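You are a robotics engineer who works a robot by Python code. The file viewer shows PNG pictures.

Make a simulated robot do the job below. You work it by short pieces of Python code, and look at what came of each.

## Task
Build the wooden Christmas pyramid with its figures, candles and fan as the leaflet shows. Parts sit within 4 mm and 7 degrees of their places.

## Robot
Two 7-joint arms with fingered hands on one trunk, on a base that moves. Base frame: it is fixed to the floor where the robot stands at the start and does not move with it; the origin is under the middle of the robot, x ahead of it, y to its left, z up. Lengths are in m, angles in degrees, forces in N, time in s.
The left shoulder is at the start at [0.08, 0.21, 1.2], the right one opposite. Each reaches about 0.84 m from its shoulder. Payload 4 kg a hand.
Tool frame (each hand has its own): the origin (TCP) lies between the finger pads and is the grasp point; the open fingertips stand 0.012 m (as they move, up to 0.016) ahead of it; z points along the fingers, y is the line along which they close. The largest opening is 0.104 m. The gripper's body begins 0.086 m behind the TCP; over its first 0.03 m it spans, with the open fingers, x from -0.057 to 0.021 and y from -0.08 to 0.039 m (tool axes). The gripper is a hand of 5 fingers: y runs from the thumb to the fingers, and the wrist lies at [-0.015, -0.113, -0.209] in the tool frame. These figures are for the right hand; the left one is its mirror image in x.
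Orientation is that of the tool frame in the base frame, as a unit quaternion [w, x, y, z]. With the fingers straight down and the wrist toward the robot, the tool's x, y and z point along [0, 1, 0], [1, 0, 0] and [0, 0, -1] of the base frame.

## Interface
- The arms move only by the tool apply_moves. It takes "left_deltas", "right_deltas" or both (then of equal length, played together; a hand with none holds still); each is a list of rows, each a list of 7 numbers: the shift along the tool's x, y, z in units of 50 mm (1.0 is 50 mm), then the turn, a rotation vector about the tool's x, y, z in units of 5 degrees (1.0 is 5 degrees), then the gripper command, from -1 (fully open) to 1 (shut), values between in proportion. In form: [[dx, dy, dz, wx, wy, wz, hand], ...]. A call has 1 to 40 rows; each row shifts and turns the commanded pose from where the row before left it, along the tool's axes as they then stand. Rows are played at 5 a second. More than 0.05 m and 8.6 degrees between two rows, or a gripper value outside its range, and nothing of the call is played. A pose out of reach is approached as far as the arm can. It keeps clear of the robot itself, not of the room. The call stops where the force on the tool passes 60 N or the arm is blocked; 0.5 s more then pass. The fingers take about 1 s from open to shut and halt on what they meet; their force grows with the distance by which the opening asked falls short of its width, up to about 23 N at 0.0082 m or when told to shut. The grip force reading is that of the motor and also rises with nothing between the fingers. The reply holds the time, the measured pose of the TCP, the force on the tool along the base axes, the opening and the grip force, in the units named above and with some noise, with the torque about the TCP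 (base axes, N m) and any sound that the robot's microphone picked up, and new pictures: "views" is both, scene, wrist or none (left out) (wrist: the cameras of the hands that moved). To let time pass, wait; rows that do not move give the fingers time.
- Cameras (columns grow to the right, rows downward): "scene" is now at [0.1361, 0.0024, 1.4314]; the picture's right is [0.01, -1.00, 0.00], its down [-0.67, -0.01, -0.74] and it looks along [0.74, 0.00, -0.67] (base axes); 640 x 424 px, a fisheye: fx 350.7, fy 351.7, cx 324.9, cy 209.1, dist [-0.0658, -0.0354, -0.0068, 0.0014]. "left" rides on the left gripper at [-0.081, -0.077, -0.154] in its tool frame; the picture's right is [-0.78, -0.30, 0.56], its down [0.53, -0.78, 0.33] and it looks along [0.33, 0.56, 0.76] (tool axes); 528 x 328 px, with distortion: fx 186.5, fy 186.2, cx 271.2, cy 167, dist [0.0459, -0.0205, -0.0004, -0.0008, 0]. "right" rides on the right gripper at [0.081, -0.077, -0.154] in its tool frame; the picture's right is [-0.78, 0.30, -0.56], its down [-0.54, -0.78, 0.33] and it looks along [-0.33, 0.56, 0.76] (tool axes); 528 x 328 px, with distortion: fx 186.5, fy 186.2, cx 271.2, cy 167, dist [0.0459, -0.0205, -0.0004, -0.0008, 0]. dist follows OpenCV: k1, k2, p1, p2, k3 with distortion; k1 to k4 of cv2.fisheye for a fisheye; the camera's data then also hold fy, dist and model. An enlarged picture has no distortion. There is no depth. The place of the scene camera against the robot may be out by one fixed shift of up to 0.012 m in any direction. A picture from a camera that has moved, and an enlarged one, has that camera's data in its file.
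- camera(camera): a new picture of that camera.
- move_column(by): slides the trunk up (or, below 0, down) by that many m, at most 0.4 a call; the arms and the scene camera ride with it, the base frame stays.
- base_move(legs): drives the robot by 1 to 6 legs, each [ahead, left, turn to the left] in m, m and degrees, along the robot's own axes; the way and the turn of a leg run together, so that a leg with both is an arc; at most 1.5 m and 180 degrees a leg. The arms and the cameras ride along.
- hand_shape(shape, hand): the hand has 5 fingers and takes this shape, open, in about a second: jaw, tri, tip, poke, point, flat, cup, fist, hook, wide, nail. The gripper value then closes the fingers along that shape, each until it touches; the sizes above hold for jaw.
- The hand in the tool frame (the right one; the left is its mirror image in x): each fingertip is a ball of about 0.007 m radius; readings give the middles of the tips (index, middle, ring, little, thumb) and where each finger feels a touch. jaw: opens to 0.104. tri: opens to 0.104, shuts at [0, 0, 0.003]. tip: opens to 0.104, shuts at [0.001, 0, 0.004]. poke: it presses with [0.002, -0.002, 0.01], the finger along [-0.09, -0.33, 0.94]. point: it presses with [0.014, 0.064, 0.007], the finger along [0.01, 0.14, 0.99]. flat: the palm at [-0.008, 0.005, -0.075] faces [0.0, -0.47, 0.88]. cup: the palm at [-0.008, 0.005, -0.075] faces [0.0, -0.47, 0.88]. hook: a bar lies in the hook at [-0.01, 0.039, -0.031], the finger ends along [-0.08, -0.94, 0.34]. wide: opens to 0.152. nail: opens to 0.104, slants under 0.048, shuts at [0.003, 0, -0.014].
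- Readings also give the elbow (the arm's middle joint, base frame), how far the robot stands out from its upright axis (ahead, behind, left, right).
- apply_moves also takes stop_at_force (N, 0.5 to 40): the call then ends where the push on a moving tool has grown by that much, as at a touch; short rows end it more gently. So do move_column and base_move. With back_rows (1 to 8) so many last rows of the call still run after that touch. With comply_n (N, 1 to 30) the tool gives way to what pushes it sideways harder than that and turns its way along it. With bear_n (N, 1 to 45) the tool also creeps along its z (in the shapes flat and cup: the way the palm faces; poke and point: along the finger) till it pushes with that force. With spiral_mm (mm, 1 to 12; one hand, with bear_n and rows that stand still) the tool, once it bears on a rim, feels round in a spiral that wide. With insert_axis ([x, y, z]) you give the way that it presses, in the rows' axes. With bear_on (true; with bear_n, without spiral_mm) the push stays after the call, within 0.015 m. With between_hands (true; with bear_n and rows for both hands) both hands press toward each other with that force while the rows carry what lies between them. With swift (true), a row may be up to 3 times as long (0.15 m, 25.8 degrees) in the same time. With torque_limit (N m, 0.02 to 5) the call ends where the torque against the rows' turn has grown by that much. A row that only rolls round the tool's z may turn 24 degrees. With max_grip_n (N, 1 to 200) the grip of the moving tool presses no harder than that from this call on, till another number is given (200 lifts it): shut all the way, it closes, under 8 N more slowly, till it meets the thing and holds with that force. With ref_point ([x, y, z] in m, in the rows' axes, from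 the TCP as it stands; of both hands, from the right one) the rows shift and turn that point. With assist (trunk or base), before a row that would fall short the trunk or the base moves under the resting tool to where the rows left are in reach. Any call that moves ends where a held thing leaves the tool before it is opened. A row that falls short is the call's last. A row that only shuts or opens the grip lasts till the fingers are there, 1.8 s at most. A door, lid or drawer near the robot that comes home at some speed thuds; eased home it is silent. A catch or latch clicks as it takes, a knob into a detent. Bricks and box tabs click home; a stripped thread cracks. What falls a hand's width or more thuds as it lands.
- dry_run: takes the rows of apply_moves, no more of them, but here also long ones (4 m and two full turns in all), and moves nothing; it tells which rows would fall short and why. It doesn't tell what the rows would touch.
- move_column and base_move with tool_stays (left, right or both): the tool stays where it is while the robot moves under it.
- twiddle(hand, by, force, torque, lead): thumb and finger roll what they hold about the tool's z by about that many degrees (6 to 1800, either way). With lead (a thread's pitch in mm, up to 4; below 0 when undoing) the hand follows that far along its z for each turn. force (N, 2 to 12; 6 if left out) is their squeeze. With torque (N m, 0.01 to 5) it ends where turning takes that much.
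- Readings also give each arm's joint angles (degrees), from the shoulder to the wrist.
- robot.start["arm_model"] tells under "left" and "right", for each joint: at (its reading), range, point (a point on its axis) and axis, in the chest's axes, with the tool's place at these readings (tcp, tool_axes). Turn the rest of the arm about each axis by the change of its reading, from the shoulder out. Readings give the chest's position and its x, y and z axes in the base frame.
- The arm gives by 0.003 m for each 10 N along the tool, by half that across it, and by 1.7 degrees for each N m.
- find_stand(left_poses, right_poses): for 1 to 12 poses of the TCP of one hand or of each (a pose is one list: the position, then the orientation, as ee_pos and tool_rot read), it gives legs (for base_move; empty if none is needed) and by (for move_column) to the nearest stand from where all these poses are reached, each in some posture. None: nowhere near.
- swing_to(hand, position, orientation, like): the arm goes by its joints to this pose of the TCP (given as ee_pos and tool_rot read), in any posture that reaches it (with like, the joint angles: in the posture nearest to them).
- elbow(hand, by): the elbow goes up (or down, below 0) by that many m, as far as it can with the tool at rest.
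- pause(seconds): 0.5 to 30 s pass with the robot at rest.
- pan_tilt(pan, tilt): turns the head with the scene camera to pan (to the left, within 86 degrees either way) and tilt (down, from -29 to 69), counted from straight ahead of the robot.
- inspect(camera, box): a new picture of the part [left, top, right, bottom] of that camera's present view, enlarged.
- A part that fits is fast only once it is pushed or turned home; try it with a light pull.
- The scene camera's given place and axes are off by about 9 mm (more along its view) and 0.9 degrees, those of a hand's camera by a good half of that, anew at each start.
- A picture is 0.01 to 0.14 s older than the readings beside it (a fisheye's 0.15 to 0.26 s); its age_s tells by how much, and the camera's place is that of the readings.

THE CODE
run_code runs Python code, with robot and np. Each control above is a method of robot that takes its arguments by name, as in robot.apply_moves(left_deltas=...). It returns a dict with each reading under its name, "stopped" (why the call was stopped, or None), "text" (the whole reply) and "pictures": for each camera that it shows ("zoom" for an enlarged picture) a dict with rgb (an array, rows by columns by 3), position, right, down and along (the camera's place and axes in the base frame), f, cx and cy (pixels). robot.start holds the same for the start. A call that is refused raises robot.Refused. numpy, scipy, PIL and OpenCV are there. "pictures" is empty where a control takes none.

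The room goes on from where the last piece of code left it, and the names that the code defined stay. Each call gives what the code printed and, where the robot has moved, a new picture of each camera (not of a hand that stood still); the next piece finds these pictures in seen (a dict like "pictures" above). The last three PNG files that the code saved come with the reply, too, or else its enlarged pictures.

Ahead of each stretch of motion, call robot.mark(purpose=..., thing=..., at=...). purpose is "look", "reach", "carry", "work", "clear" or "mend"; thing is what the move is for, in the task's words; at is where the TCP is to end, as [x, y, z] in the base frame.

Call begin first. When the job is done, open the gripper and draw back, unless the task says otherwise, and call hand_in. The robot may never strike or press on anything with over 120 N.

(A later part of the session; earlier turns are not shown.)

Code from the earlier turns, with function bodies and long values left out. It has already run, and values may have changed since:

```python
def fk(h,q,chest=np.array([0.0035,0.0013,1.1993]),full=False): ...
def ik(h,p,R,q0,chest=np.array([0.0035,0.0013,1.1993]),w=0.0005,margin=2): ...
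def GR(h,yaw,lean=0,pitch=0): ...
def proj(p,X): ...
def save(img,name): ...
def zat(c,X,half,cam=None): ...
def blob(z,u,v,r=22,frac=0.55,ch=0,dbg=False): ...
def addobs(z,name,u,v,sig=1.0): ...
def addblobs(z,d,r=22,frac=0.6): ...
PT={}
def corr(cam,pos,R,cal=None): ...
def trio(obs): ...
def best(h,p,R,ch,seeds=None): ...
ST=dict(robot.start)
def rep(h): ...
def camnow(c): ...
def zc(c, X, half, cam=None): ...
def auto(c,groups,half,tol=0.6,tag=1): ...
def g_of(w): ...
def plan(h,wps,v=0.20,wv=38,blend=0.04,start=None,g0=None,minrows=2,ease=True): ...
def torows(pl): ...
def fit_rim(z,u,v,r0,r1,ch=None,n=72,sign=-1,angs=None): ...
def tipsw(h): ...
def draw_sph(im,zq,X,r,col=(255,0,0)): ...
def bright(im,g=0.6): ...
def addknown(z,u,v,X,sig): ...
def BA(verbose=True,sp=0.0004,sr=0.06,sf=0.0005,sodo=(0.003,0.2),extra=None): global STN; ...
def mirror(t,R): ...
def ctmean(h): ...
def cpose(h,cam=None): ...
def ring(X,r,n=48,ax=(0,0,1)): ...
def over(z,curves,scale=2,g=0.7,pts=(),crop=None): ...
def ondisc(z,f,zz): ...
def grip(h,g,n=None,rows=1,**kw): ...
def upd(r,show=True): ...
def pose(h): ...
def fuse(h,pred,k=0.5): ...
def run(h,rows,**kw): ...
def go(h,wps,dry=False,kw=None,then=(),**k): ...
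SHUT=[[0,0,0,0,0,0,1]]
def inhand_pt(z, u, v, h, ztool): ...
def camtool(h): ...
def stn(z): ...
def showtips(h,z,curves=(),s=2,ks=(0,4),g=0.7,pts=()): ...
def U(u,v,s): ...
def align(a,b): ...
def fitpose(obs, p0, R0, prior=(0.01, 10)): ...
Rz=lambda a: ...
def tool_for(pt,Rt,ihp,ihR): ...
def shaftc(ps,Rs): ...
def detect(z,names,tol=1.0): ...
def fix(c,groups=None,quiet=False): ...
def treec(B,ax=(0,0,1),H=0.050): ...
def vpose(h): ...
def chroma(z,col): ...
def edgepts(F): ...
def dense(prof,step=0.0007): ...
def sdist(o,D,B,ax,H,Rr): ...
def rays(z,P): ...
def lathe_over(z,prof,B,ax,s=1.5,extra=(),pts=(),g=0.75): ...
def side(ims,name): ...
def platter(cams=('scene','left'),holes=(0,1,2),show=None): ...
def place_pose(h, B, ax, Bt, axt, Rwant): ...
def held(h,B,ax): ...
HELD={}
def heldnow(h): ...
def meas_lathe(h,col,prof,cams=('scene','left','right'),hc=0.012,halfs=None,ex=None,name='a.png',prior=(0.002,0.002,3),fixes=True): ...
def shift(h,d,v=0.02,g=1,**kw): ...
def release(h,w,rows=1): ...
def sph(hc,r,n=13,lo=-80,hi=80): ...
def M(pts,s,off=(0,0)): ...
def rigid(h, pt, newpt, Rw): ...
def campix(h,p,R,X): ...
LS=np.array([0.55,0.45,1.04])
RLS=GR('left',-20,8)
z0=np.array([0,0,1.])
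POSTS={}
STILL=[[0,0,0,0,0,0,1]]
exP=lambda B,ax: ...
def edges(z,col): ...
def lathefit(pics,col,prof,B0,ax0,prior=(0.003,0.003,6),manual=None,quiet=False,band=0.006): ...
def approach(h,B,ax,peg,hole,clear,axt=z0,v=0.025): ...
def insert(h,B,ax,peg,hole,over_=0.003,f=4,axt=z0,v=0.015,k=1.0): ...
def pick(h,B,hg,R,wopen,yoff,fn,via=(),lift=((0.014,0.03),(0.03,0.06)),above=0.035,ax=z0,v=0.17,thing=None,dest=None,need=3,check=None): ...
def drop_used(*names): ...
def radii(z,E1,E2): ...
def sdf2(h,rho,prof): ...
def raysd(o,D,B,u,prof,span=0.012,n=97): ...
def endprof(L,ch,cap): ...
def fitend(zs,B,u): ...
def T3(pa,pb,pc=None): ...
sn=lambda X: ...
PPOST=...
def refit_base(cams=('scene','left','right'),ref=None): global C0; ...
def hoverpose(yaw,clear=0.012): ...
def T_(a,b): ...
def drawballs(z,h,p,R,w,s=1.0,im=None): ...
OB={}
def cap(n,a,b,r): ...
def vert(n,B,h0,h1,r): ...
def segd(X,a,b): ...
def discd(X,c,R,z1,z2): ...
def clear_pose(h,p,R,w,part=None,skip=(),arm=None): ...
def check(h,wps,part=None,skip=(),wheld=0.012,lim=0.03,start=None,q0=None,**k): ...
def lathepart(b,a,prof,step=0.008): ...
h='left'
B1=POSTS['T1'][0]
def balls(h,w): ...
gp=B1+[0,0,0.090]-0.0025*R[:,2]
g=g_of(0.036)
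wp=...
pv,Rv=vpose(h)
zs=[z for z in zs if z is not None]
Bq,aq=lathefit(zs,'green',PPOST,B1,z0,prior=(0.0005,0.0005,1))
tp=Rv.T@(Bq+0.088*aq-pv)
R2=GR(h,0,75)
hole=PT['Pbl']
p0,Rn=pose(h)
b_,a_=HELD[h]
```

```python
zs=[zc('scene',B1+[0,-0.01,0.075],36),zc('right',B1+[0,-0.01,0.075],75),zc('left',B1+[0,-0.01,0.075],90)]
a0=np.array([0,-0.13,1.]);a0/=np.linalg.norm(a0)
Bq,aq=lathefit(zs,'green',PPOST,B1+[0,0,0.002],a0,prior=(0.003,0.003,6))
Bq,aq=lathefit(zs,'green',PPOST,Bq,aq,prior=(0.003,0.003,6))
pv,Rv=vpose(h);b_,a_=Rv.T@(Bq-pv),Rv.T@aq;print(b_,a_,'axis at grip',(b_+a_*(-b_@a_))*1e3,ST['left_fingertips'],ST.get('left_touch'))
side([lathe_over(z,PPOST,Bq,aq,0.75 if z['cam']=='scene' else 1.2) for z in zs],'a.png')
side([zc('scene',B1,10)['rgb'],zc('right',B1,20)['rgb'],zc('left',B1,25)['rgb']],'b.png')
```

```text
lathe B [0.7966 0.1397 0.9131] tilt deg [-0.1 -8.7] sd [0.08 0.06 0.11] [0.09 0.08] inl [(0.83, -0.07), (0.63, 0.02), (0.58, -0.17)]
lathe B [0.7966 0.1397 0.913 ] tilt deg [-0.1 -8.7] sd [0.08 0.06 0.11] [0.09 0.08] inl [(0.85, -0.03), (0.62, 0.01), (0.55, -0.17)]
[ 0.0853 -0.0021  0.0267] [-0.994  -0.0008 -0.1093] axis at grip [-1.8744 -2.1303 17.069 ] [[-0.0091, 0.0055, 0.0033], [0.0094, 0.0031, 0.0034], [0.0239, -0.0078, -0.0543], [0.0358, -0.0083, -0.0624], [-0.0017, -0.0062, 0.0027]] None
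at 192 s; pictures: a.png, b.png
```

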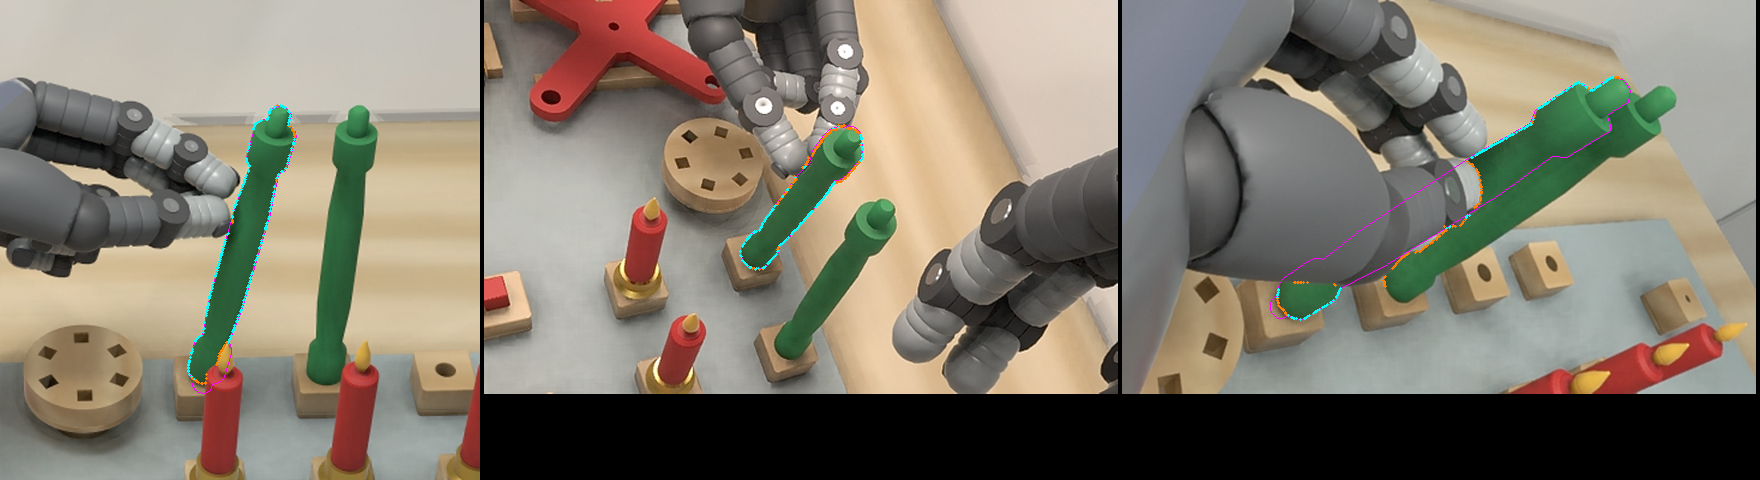

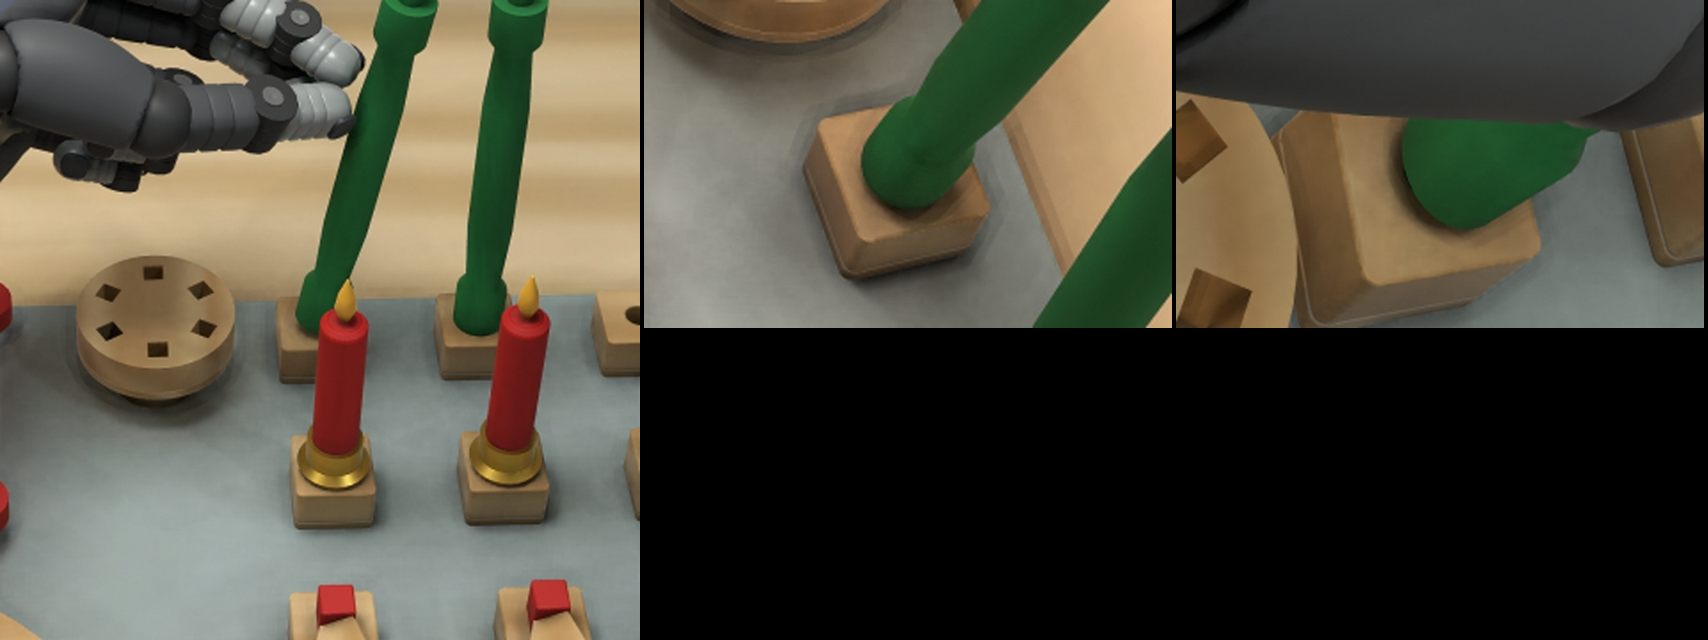

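```python
p0,Rn=pose(h);tp=b_+a_*(-b_@a_);d=Rn@(tp-[0,0,0.0005])
robot.mark(purpose='mend',thing='post',at=[float(x) for x in p0+d])
g=g_of(0.032)
r=run(h,[[0,0,0,0,0,0,g]]);r=go(h,[(p0+d,None,g,0.04)],then=[[0,0,0,0,0,0,g]])
def postin(h,Bq,aq,cams=('scene','right','left'),prof=None,col='green',hc=0.075,halfs=None,prior=(0.001,0.001,2),name='a.png'):
    prof=prof or PPOST;halfs=halfs or dict(scene=36,right=80,left=80)
    for c in cams:fix(c,quiet=True)
    zs=[zc(c,Bq+hc*aq,halfs[c]) for c in cams];zs=[z for z in zs if z is not None]
    Bq,aq=lathefit(zs,col,prof,Bq,aq,prior=prior);held(h,Bq,aq);b_,a_=HELD[h]
    print('in tool: axis',a_,'nearest point mm',(b_+a_*(-b_@a_))*1e3,'at h',round(-b_@a_*1e3,1))
    side([lathe_over(z,prof,Bq,aq,0.75 if z['cam']=='scene' else 1.2) for z in zs],name);return Bq,aq
Bq,aq=postin(h,Bq,aq);print(ST['left_fingertips'])
```

```text
>> left_mean force: [-0.11, -0.18, 0.03]
  >> right_mean force: [-0.04, -0.07, 0.0]
left est [0.7987 0.1452 1.0008] meas-pred mm [-0.1  0.5 -0.4] deg [ 0.1  0.  -0. ] F [-0.5, 0.0, -0.1] T [-0.02, 0.05, -0.02] w 0.0314 gf 0.1 q [  20   74 -110   50   31   23  133] t 193.6
left est [0.7964 0.1282 0.9983] meas-pred mm [-0.5 -0.7 -0.5] deg [-0.1  0.1 -0. ] F [0.2, 0.0, -0.2] T [0.0, -0.01, 0.02] w 0.0314 gf 0.1 q [  18   73 -108   50   31   21  132] t 194.9
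left fix: none
lathe B [0.7965 0.1398 0.9123] tilt deg [-0.3 -8.9] sd [0.08 0.06 0.12] [0.09 0.07] inl [(0.8, -0.07), (0.96, -0.12), (0.67, -0.08)]
in tool: axis [-0.9942 -0.0062 -0.1075] nearest point mm [-0.092  -0.1315  0.859 ] at h 86.9
[[-0.0086, 0.0234, 0.0044], [0.0087, 0.0231, 0.0039], [0.0251, -0.0064, -0.0555], [0.0368, -0.0077, -0.0619], [0.0002, -0.0235, 0.0027]]
at 195 s; pictures: scene, left, a.png
```

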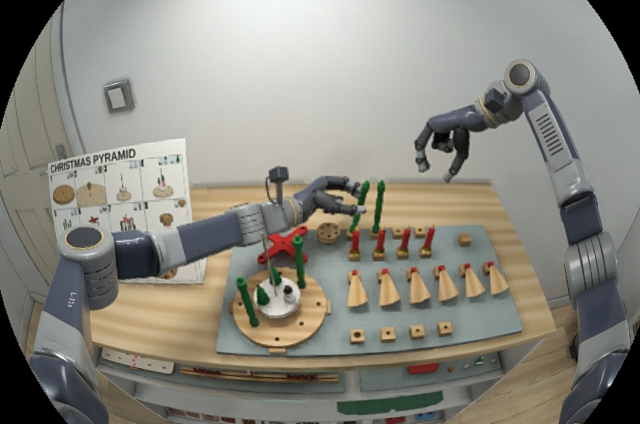

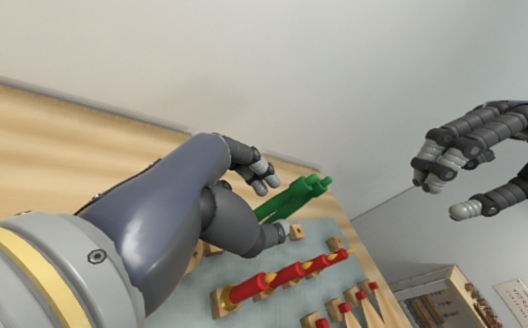

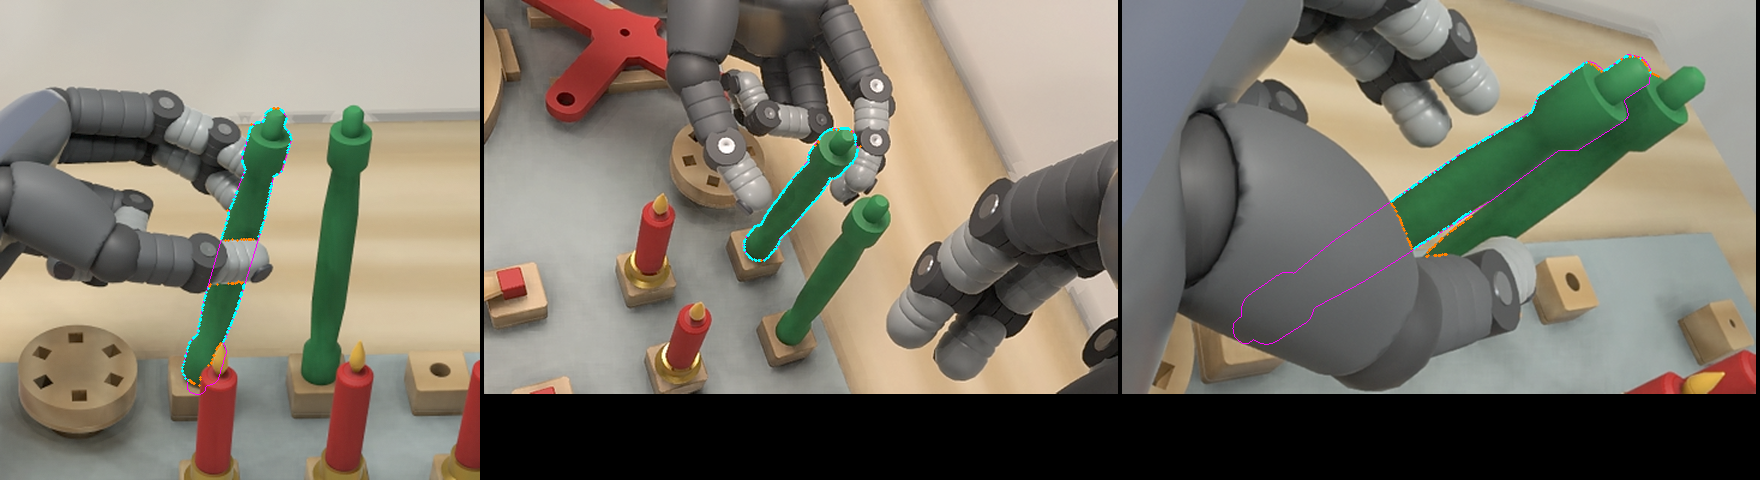

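```python
r=run(h,SHUT,max_grip_n=12)
Bq,aq=postin(h,Bq,aq)
```

```text
>> left_mean force: [0.28, -0.13, 0.02]
  >> right_mean force: [-0.07, 0.02, 0.2]
left est [0.7962 0.1281 0.9981] meas-pred mm [-0.4 -0.2 -0.3] deg [-0.1  0.  -0. ] F [-0.9, -0.4, 0.8] T [-0.01, -0.02, -0.01] w 0.0126 gf 12.2 q [  19   73 -108   50   31   21  132] t 196.2
  touch [[-0.0092, 0.007, 0.0035], [0.009, 0.0078, 0.0037], None, None, [-0.0005, -0.0086, 0.0029]] tips [[-0.0088, 0.0122, 0.0044], [0.0089, 0.0129, 0.0038], [0.0004, -0.0138, 0.0024]]
left fix: none
lathe B [0.7964 0.1396 0.9118] tilt deg [-1.1 -8.8] sd [0.08 0.07 0.13] [0.09 0.08] inl [(0.41, 0.04), (0.79, -0.11), (0.6, 0.07)]
in tool: axis [-0.9938 -0.0202 -0.1097] nearest point mm [-0.0952 -1.3515  1.1116] at h 87.4
at 196 s; pictures: scene, left, a.png
```

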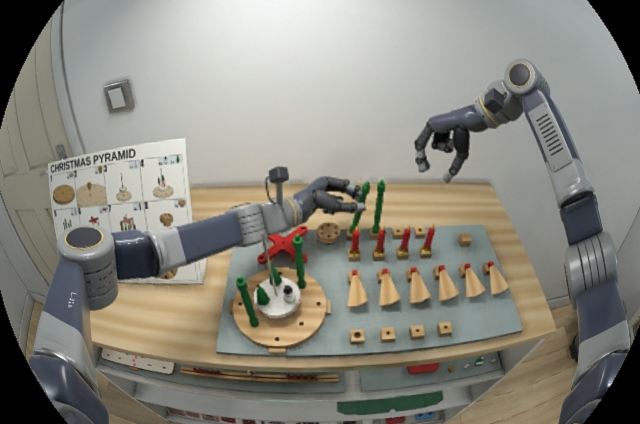

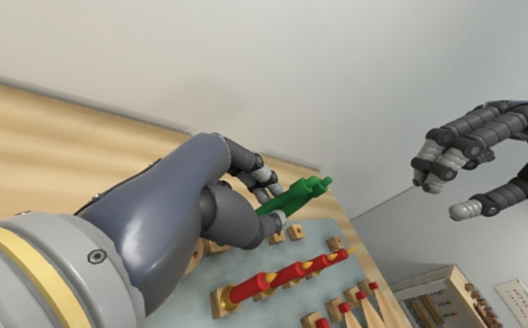

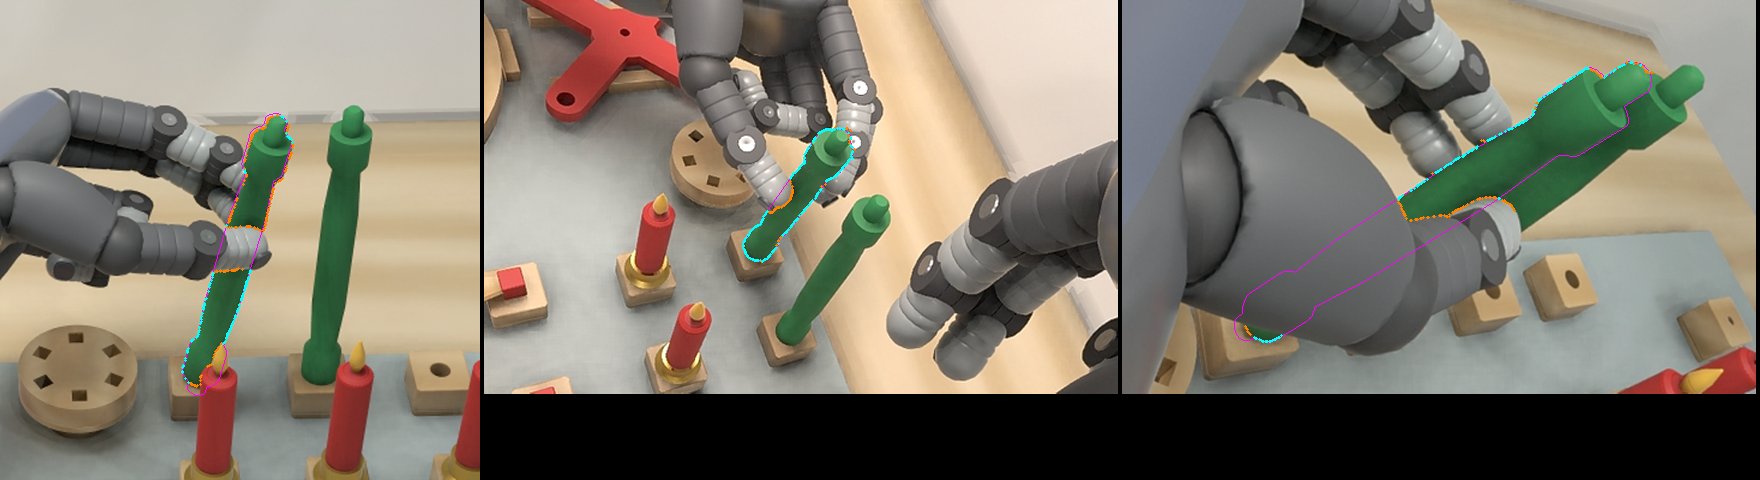

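```python
robot.mark(purpose='carry',thing='post',at=[float(x) for x in hole+[0,0.009,0.087]])
p0,Rn=pose(h)
r=go(h,[(p0+np.array([0,-0.08,1])*0.016,None,1,0.02)],blend=0,then=STILL,kw=dict(stop_at_force=6))
Bq,aq=postin(h,*heldnow(h),prior=(0.002,0.002,3))
```

```text
left est [0.7967 0.1273 1.0143] meas-pred mm [1.1 1.1 0.3] deg [-0.  0.  0.] F [-0.4, -0.9, -1.0] T [-0.01, 0.0, -0.01] w 0.0121 gf 12.6 q [  19   75 -108   52   32   20  133] t 197.9
  touch [[-0.0082, 0.0084, 0.0034], [0.0093, 0.0078, 0.0044], None, None, [-0.0004, -0.0075, 0.0021]] tips [[-0.0088, 0.0122, 0.0044], [0.0089, 0.0129, 0.0038], [0.0001, -0.0132, 0.0034]]
left fix: none
lathe B [0.7964 0.1369 0.9275] tilt deg [-0.  -8.1] sd [0.1  0.07 0.1 ] [0.11 0.08] inl [(0.35, -0.04), (0.72, -0.15), (0.34, 0.23)]
in tool: axis [-0.9925 -0.0005 -0.1221] nearest point mm [-0.3711 -0.4394  3.0181] at h 87.4
at 198 s; pictures: scene, left, a.png
```

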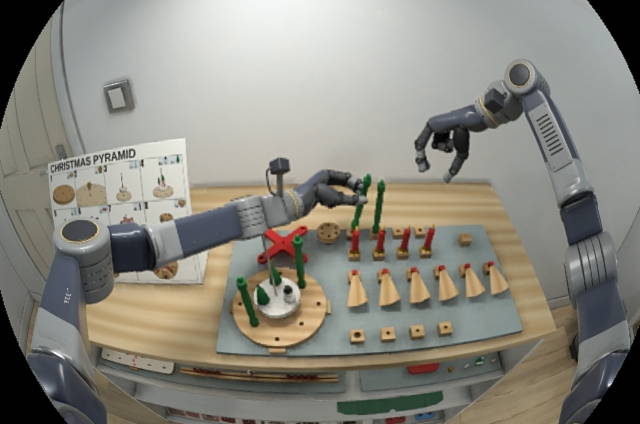

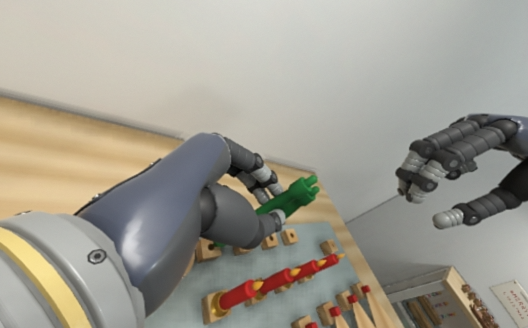

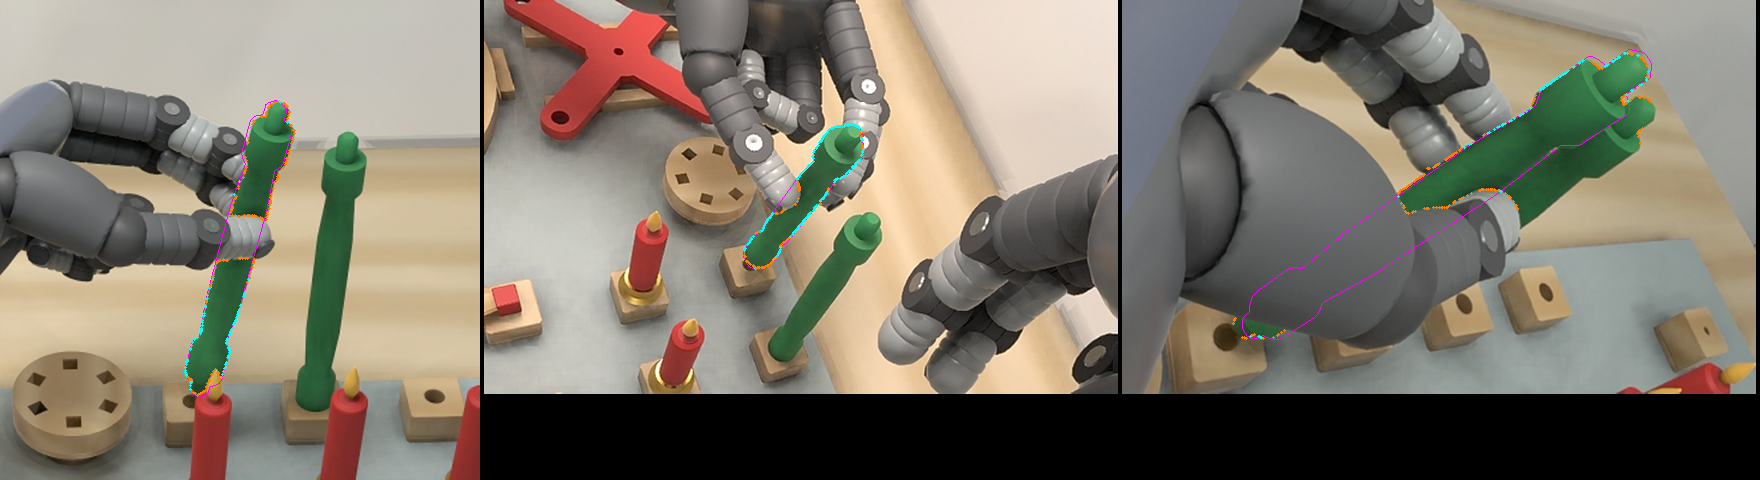

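```python
OB.pop('T1');hole=PT['Pbl']
b_,a_=HELD[h];R2=GR(h,0,83);R2=align(R2@a_,z0)@R2;hp=hole+[0,0,0.011+0.011]-R2@b_;p0,Rn=pose(h)
wp2=[(p0+[-0.004,0.008,0.035],None,1,0.1),([0.755,0.215,1.06],GR(h,5,77),1),([0.68,0.305,1.06],GR(h,10,81),1),(hp+[0.004,0.003,0.018],R2,1),(hp,R2,1,0.06)]
check(h,wp2,part=lathepart(b_,a_,PPOST),v=0.16,lim=0.04);r=go(h,wp2,dry=True,v=0.16)
assert 'every row' in r['text']
r=go(h,wp2,v=0.16,then=STILL)
B,ax=meas_lathe('left','green',PPOST,hc=0.065,halfs=dict(scene=42,right=85,left=110),ex=exP,cams=('scene','right','left'),prior=(0.003,0.003,4))
print('tip-hole',(B-0.011*ax-hole)*1e3,HELD['left'])
```

```text
clear mm (row,ball): {'platter': (8, 13, 45), 'base': (10, 13, 44), 'T2': (16, 1, 60), 'leaflet': (22, 5, 41), 'hub': (23, 1, 45), 'fig0': (25, 13, 46), 'mat': (25, 1, 44), 'figt0': (30, 13, 50), 'rod': (33, 1, 41), 'Pbr': (33, 1, 41), 'c1': (36, 3, 46)} q end [  66.   76. -121.   83.   26.   37.  128.]
13 rows: every row is in reach
left est [0.6459 0.3286 1.0194] meas-pred mm [-0.3 -1.2 -0.3] deg [ 0.3  0.  -0. ] F [-0.1, 0.3, -0.4] T [-0.02, 0.02, -0.01] w 0.012 gf 12.6 q [  65   76 -120   84   26   36  128] t 201.4
  touch [[-0.0096, 0.0075, 0.0033], [0.0093, 0.0078, 0.004], None, None, [-0.0001, -0.0082, 0.0031]] tips [[-0.0082, 0.0117, 0.0029], [0.0088, 0.0119, 0.0042], [0.0001, -0.0132, 0.0034]]
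lathe B [0.6464 0.3265 0.9326] tilt deg [-1.  -0.6] sd [0.07 0.07 0.08] [0.08 0.08] inl [(0.86, -0.06), (0.72, -0.08), (0.58, -0.13)]
tip-hole [ 0.9987  0.1856 11.3758] (array([0.0876, 0.0006, 0.0107]), array([-0.9933, -0.0168, -0.1142]))
at 201 s; pictures: scene, left, a.png
```

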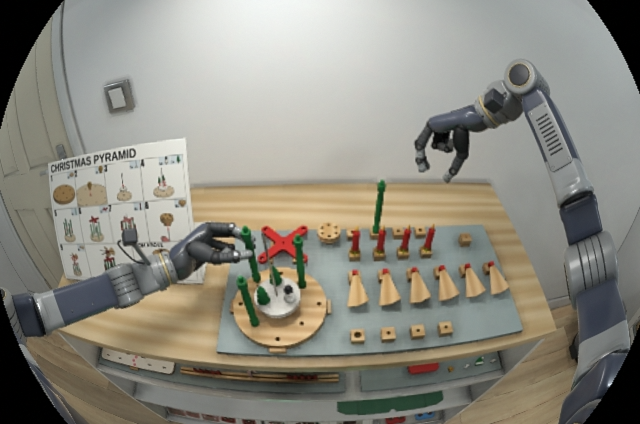

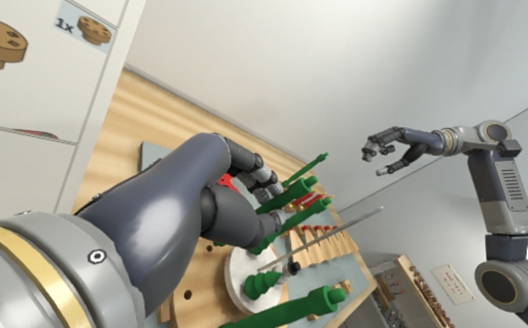

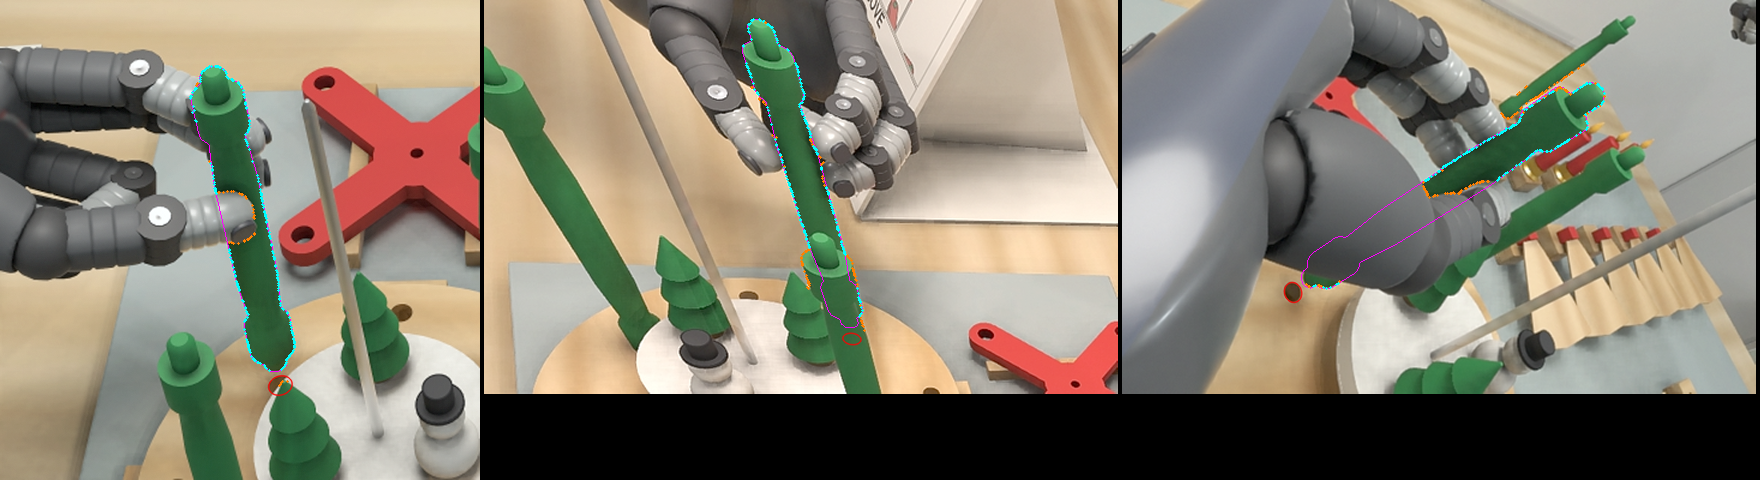

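```python
d=hole+[0,0,0.002]-(B-0.011*ax);d[:2]*=0.7
p0,_=pose(h);r=go(h,[(p0+d,None,1,0.025)],blend=0,then=STILL)
B,ax=meas_lathe('left','green',PPOST,hc=0.065,halfs=dict(scene=42,right=85,left=110),ex=exP,cams=('scene','right','left'),prior=(0.002,0.002,3))
print('tip-hole',(B-0.011*ax-hole)*1e3,HELD['left'])
```

```text
left est [0.645  0.3285 1.0105] meas-pred mm [-0.4  0.1  1.1] deg [ 0. -0. -0.] F [-0.2, -0.3, -0.4] T [0.01, -0.01, 0.02] w 0.012 gf 12.4 q [  65   74 -121   83   25   36  127] t 202.5
  touch [[-0.0095, 0.0069, 0.0042], [0.0099, 0.0089, 0.0035], None, None, [0.0001, -0.0079, 0.0027]] tips [[-0.0082, 0.0117, 0.0029], [0.0088, 0.0119, 0.0042], [0.0001, -0.0132, 0.0034]]
lathe B [0.6453 0.3264 0.9242] tilt deg [-0.9 -0.4] sd [0.08 0.08 0.09] [0.1 0.1] inl [(0.74, -0.08), (0.65, -0.12), (0.51, -0.04)]
tip-hole [-0.1393  0.0409  2.9204] (array([0.0866, 0.0005, 0.0115]), array([-0.993, -0.016, -0.117]))
at 203 s; pictures: scene, left, a.png
```

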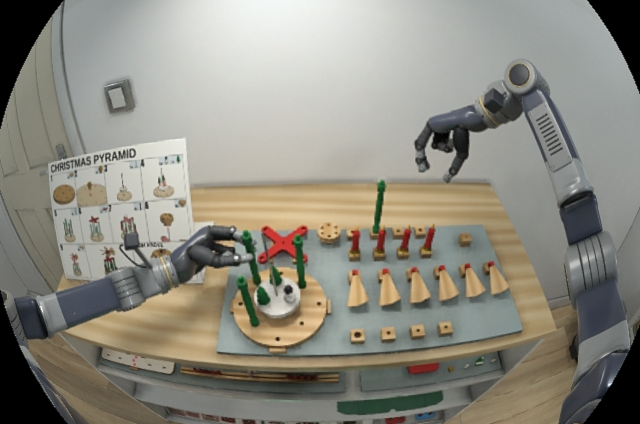

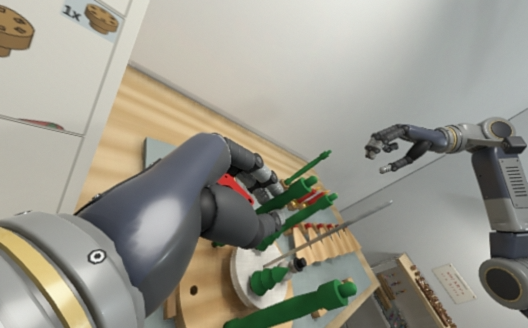

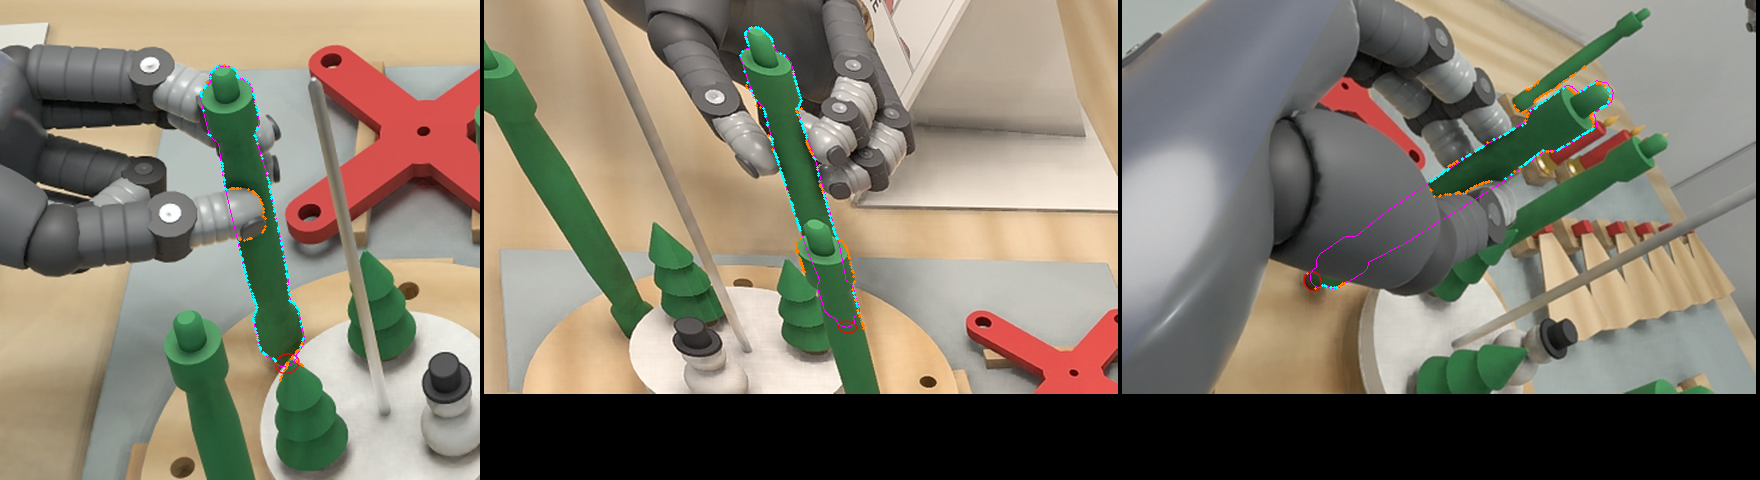

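```python
p0,_=pose(h)
r=go(h,[(p0+[0.0003,0,-0.0175],None,1,0.016)],blend=0,kw=dict(stop_at_force=3))
print('went',(pose(h)[0]-p0)*1e3)
drop_used('Pbl')
B,ax=meas_lathe('left','green',PPOST,hc=0.065,halfs=dict(scene=42,right=85,left=110),ex=exP,cams=('scene','right','left'),prior=(0.002,0.002,3))
print('B-hole',(B-hole)*1e3)
```

```text
STOPPED: stopped in row 7 (left hand): the force on the tool changed by as much as was asked; the commanded pose now lies on the row's line, as far along as the tool got
left est [0.6455 0.3285 0.996 ] meas-pred mm [ 0.2 -0.1  3. ] deg [0. 0. 0.] F [0.6, -0.1, 1.0] T [-0.04, -0.01, 0.0] w 0.0116 gf 12.5 q [  64   73 -121   80   25   37  126] t 204.5
  touch [[-0.0088, 0.008, 0.0039], [0.0094, 0.0077, 0.0044], None, None, [0.0002, -0.0077, 0.0027]] tips [[-0.0094, 0.0119, 0.0038], [0.0088, 0.0119, 0.0042], [0.0001, -0.0132, 0.0034]]
went [  0.4615  -0.0723 -14.4704]
lathe B [0.6457 0.326  0.91  ] tilt deg [-0.5 -0.3] sd [0.08 0.08 0.09] [0.1 0.1] inl [(0.71, -0.04), (0.65, -0.05), (0.56, -0.12)]
B-hole [ 0.1003 -0.3624 -0.2766]
at 204 s; pictures: scene, left, a.png
```

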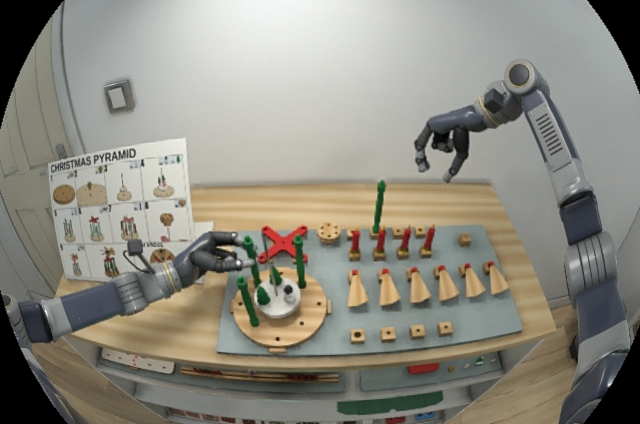

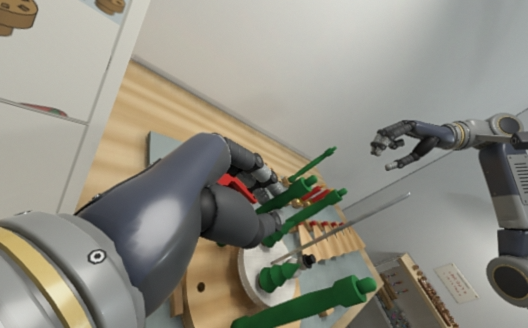

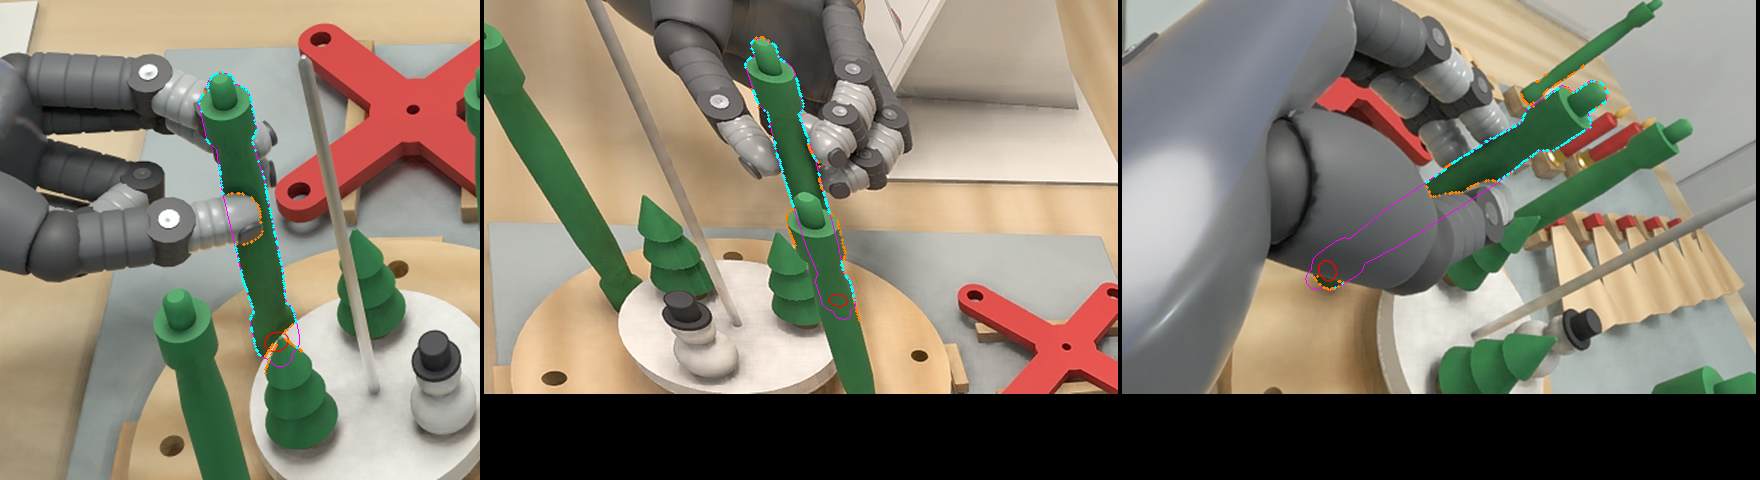

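```python
vert('Pbl',PT['Pbl'],0,0.135,0.008)
def camat(h,p,R):
    t,Q=ctmean(h);return p+R@t,R@Q
def visible(h,p,R,w,pts,others=()):
    pos,Q=camat(h,p,R);C,r=balls(h,w);X=p+C[:39]@R.T;r=r[:39];out=[]
    for h2,p2,R2,w2 in others:
        C2,r2=balls(h2,w2);X=np.vstack([X,p2+C2@R2.T]);r=np.r_[r,r2]
    for n,P_ in pts.items():
        q=Q.T@(P_-pos);u,v=271+186.5*q[0]/q[2],167+186.2*q[1]/q[2];d=(segd(X,pos,P_-0.004*(P_-pos)/np.linalg.norm(P_-pos))-r).min()
        out.append(f"{n}:({u:.0f},{v:.0f}) {np.linalg.norm(P_-pos):.2f}m {d*1e3:.0f}")
    print('  cam',pos.round(3),' | '.join(out))
def scenevis(pts,others):
    pos=np.array([0.255,0.184,1.476]);X=[];r=[]
    for h2,p2,R2,w2 in others:
        C2,r2=balls(h2,w2);X.append(p2+C2@R2.T);r.append(r2)
    X=np.vstack(X);r=np.concatenate(r);print('  scene',{n:round((segd(X,pos,P_-0.004*(P_-pos)/np.linalg.norm(P_-pos))-r).min()*1e3) for n,P_ in pts.items()})
tp_=dict(Pfr=PT['Pfr'],rod=np.array([0.6057,0.281,1.10]),tbl=PT['Pbl']+[0,0,.135],tfl=PT['Pfl']+[0,0,.135],tfr=PT['Pfr']+[0,0,.135],tbr=PT['Pbr']+[0,0,.135],T2=POSTS['T2'][0]+[0,0,0.09])
for p,R in[(LS,RLS),([0.58,0.42,1.05],GR('left',-15,30)),([0.59,0.42,1.02],GR('left',-15,35)),([0.58,0.42,1.02],GR('left',-25,25)),([0.57,0.42,1.0],GR('left',-10,20))]:
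    print(p,{n:round(d*1e3) for n,(d,j) in clear_pose('left',np.array(p),R,0.03).items() if d<0.05});visible('left',np.array(p),R,0.03,tp_);scenevis(tp_,[('left',np.array(p),R,0.03)])
h='right';B2=POSTS['T2'][0];p0,Rn=pose(h);g=g_of(0.032)
for yaw,L,hg in[(8,80,0.092),(14,80,0.092),(14,76,0.09),(20,78,0.09)]:
    R=GR(h,yaw,L);gp=B2+[0,0,hg]-0.0005*R[:,2]
    wp=[([0.785,0.02,1.075],GR(h,yaw+8,55),g),(gp-0.04*R[:,2]+[0,0,0.012],R,g),(gp-0.02*R[:,2],R,g,0.08),(gp,R,g,0.06)]
    print(yaw,L);q=check(h,wp,v=0.18,lim=0.03);r=go(h,wp,dry=True,v=0.18)
```

```text
[0.55 0.45 1.04] {}
  cam [0.457 0.421 1.204] Pfr:(394,120) 0.36m 73 | rod:(336,11) 0.23m 73 | tbl:(294,81) 0.26m 59 | tfl:(351,102) 0.21m 69 | tfr:(406,39) 0.27m 76 | tbr:(337,32) 0.31m 72 | T2:(336,-13) 0.52m 74
  scene {'Pfr': 195, 'rod': 146, 'tbl': 111, 'tfl': 104, 'tfr': 184, 'tbr': 187, 'T2': 266}
[0.58, 0.42, 1.05] {}
  cam [0.507 0.446 1.225] Pfr:(367,185) 0.38m 63 | rod:(366,91) 0.23m 72 | tbl:(304,128) 0.26m 50 | tfl:(356,169) 0.23m 63 | tfr:(404,133) 0.28m 74 | tbr:(349,100) 0.31m 69 | T2:(345,57) 0.51m 71
  scene {'Pfr': 194, 'rod': 126, 'tbl': 80, 'tfl': 86, 'tfr': 165, 'tbr': 162, 'T2': 290}
[0.59, 0.42, 1.02] {}
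  cam [0.521 0.461 1.193] Pfr:(369,187) 0.36m 63 | rod:(388,77) 0.22m 74 | tbl:(312,118) 0.24m 59 | tfl:(371,164) 0.21m 67 | tfr:(419,129) 0.27m 75 | tbr:(359,93) 0.29m 71 | T2:(348,56) 0.50m 72
  scene {'Pfr': 189, 'rod': 140, 'tbl': 79, 'tfl': 95, 'tfr': 169, 'tbr': 162, 'T2': 303}
[0.58, 0.42, 1.02] {}
  cam [0.506 0.445 1.195] Pfr:(365,157) 0.36m 66 | rod:(347,45) 0.21m 72 | tbl:(287,104) 0.24m 49 | tfl:(352,135) 0.20m 67 | tfr:(395,88) 0.26m 75 | tbr:(330,68) 0.29m 69 | T2:(317,31) 0.50m 70
  scene {'Pfr': 181, 'rod': 129, 'tbl': 76, 'tfl': 87, 'tfr': 163, 'tbr': 157, 'T2': 293}
[0.57, 0.42, 1.0] {}
  cam [0.49  0.41  1.173] Pfr:(397,158) 0.32m 72 | rod:(380,8) 0.19m 76 | tbl:(303,83) 0.22m 62 | tfl:(366,127) 0.17m 70 | tfr:(446,73) 0.23m 77 | tbr:(367,42) 0.27m 74 | T2:(372,-0) 0.48m 76
  scene {'Pfr': 179, 'rod': 138, 'tbl': 88, 'tfl': 97, 'tfr': 170, 'tbr': 169, 'T2': 263}
8 80
  clear mm (row,ball): {'T2': (7, 15, 16), 'c4': (10, 15, 39), 'c3': (18, 15, 20), 'c2': (25, 15, 18)} q end [ 16.  54. -18.  28. 100. -67. -13.]
15 rows: every row is in reach
14 80
  clear mm (row,ball): {'T2': (7, 15, 16), 'c4': (17, 15, 22), 'c3': (21, 15, 20), 'c2': (27, 15, 17)} q end [ 13.  64. -17.   9. 102. -75. -22.]
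15 rows: every row is in reach
14 76
  clear mm (row,ball): {'T2': (7, 14, 16), 'c4': (20, 14, 22), 'c3': (22, 14, 20), 'c2': (26, 14, 17)} q end [ 14.  62. -19.  15.  99. -73. -20.]
14 rows: every row is in reach
20 78
  clear mm (row,ball): {'T2': (7, 14, 16), 'c4': (26, 14, 22), 'c3': (26, 14, 20), 'c2': (27, 14, 16)} q end [ 13.  67. -21.   4. 103. -78. -25.]
14 rows: right hand would fall short: row 8, 9, 10 (row 8: joint 4 at its end (1 is at the shoulder); short by 0.008 m and 3.0 degrees; the last pose is in reach with the trunk moved by -0.05 m; with assist the robot looks for a place from which the rows are in reach)
at 204 s; pictures: scene
```

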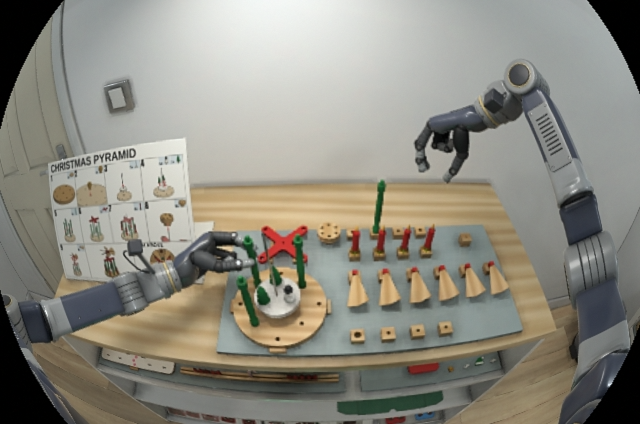

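```python
h='left';p0,Rn=pose(h);g=g_of(0.032)
LO=np.array([0.57,0.425,1.02]);RLO=GR('left',-15,35)
wl=[(p0-0.04*Rn[:,2]+[-0.002,0,0.004],None,g,0.08),(LO,RLO,g)]
check(h,wl,g0=g,v=0.18,wv=42);r=go(h,wl,dry=True,g0=g,v=0.18,wv=42);assert 'every row' in r['text']
robot.mark(purpose='clear',thing='post',at=[float(x) for x in LO])
r=release(h,0.032);r=go(h,wl,v=0.18,wv=42)
h='right';R=GR(h,11,80);gp=B2+[0,0,0.093]-0.0005*R[:,2]
wp=[([0.782,0.02,1.075],GR(h,19,55),g),(gp-0.04*R[:,2]+[0,0,0.012],R,g),(gp-0.018*R[:,2],R,g,0.08)]
q=check(h,wp+[(gp,R,g,0.06)],v=0.18,lim=0.03);r=go(h,wp+[(gp,R,g,0.06)],dry=True,v=0.18);assert 'every row' in r['text']
robot.mark(purpose='reach',thing='post',at=[float(x) for x in gp])
r=go(h,wp,v=0.18,then=[[0,0,0,0,0,0,g]])
Bq,aq=postin(h,B2,z0,halfs=dict(scene=36,right=80,left=45),prior=(0.0005,0.0005,1))
print((pose(h)[0]-vpose(h)[0])*1e3)
```

```text
clear mm (row,ball): {'Pbl': (7, 1, 0), 'leaflet': (13, 2, 32), 'figt1': (29, 1, 16)} q end [  69.  114. -130.  100.    9.   30.  128.]
10 rows: every row is in reach
  >> left_mean force: [-0.24, -0.27, 0.21]
  >> right_mean force: [-0.09, 0.13, -0.1]
left est [0.6454 0.3285 0.996 ] meas-pred mm [-0.1  0.  -0. ] deg [ 0. -0.  0.] F [0.3, 0.2, -0.2] T [0.03, 0.02, 0.0] w 0.0312 gf 0.1 q [  64   73 -121   80   25   37  126] t 206.0
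left est [0.5689 0.4255 1.0194] meas-pred mm [-1.5  0.8 -0.9] deg [ 0.1 -0.3 -0.2] F [-0.5, -0.8, 0.4] T [0.0, 0.01, 0.03] w 0.0317 gf 0.1 q [  77  104 -116  100  -23   31  153] t 209.1
  clear mm (row,ball): {'T2': (7, 15, 16), 'c4': (14, 15, 22), 'c3': (20, 15, 20), 'c2': (27, 15, 17)} q end [ 15.  58. -18.  21. 101. -71. -16.]
15 rows: every row is in reach
right est [0.8032 0.0717 1.0062] meas-pred mm [ 0.3  0.9 -0.3] deg [-0.2 -0.  -0.3] F [0.0, 0.3, 0.4] T [-0.02, 0.0, -0.02] w 0.0319 gf 0.1 q [ 17  59 -18  20 100 -73 -17] t 212.1
lathe B [0.7994 0.0887 0.91  ] tilt deg [ 0.2 -0.1] sd [0.07 0.06 0.09] [0.09 0.09] inl [(0.9, -0.07), (0.86, -0.02), (0.97, -0.06)]
in tool: axis [ 0.9836  0.0016 -0.1805] nearest point mm [ 3.0498 -0.018  16.6157] at h 95.8
[ 0.4166 -0.3201  0.3934]
at 212 s; pictures: scene, right, left, a.png
```

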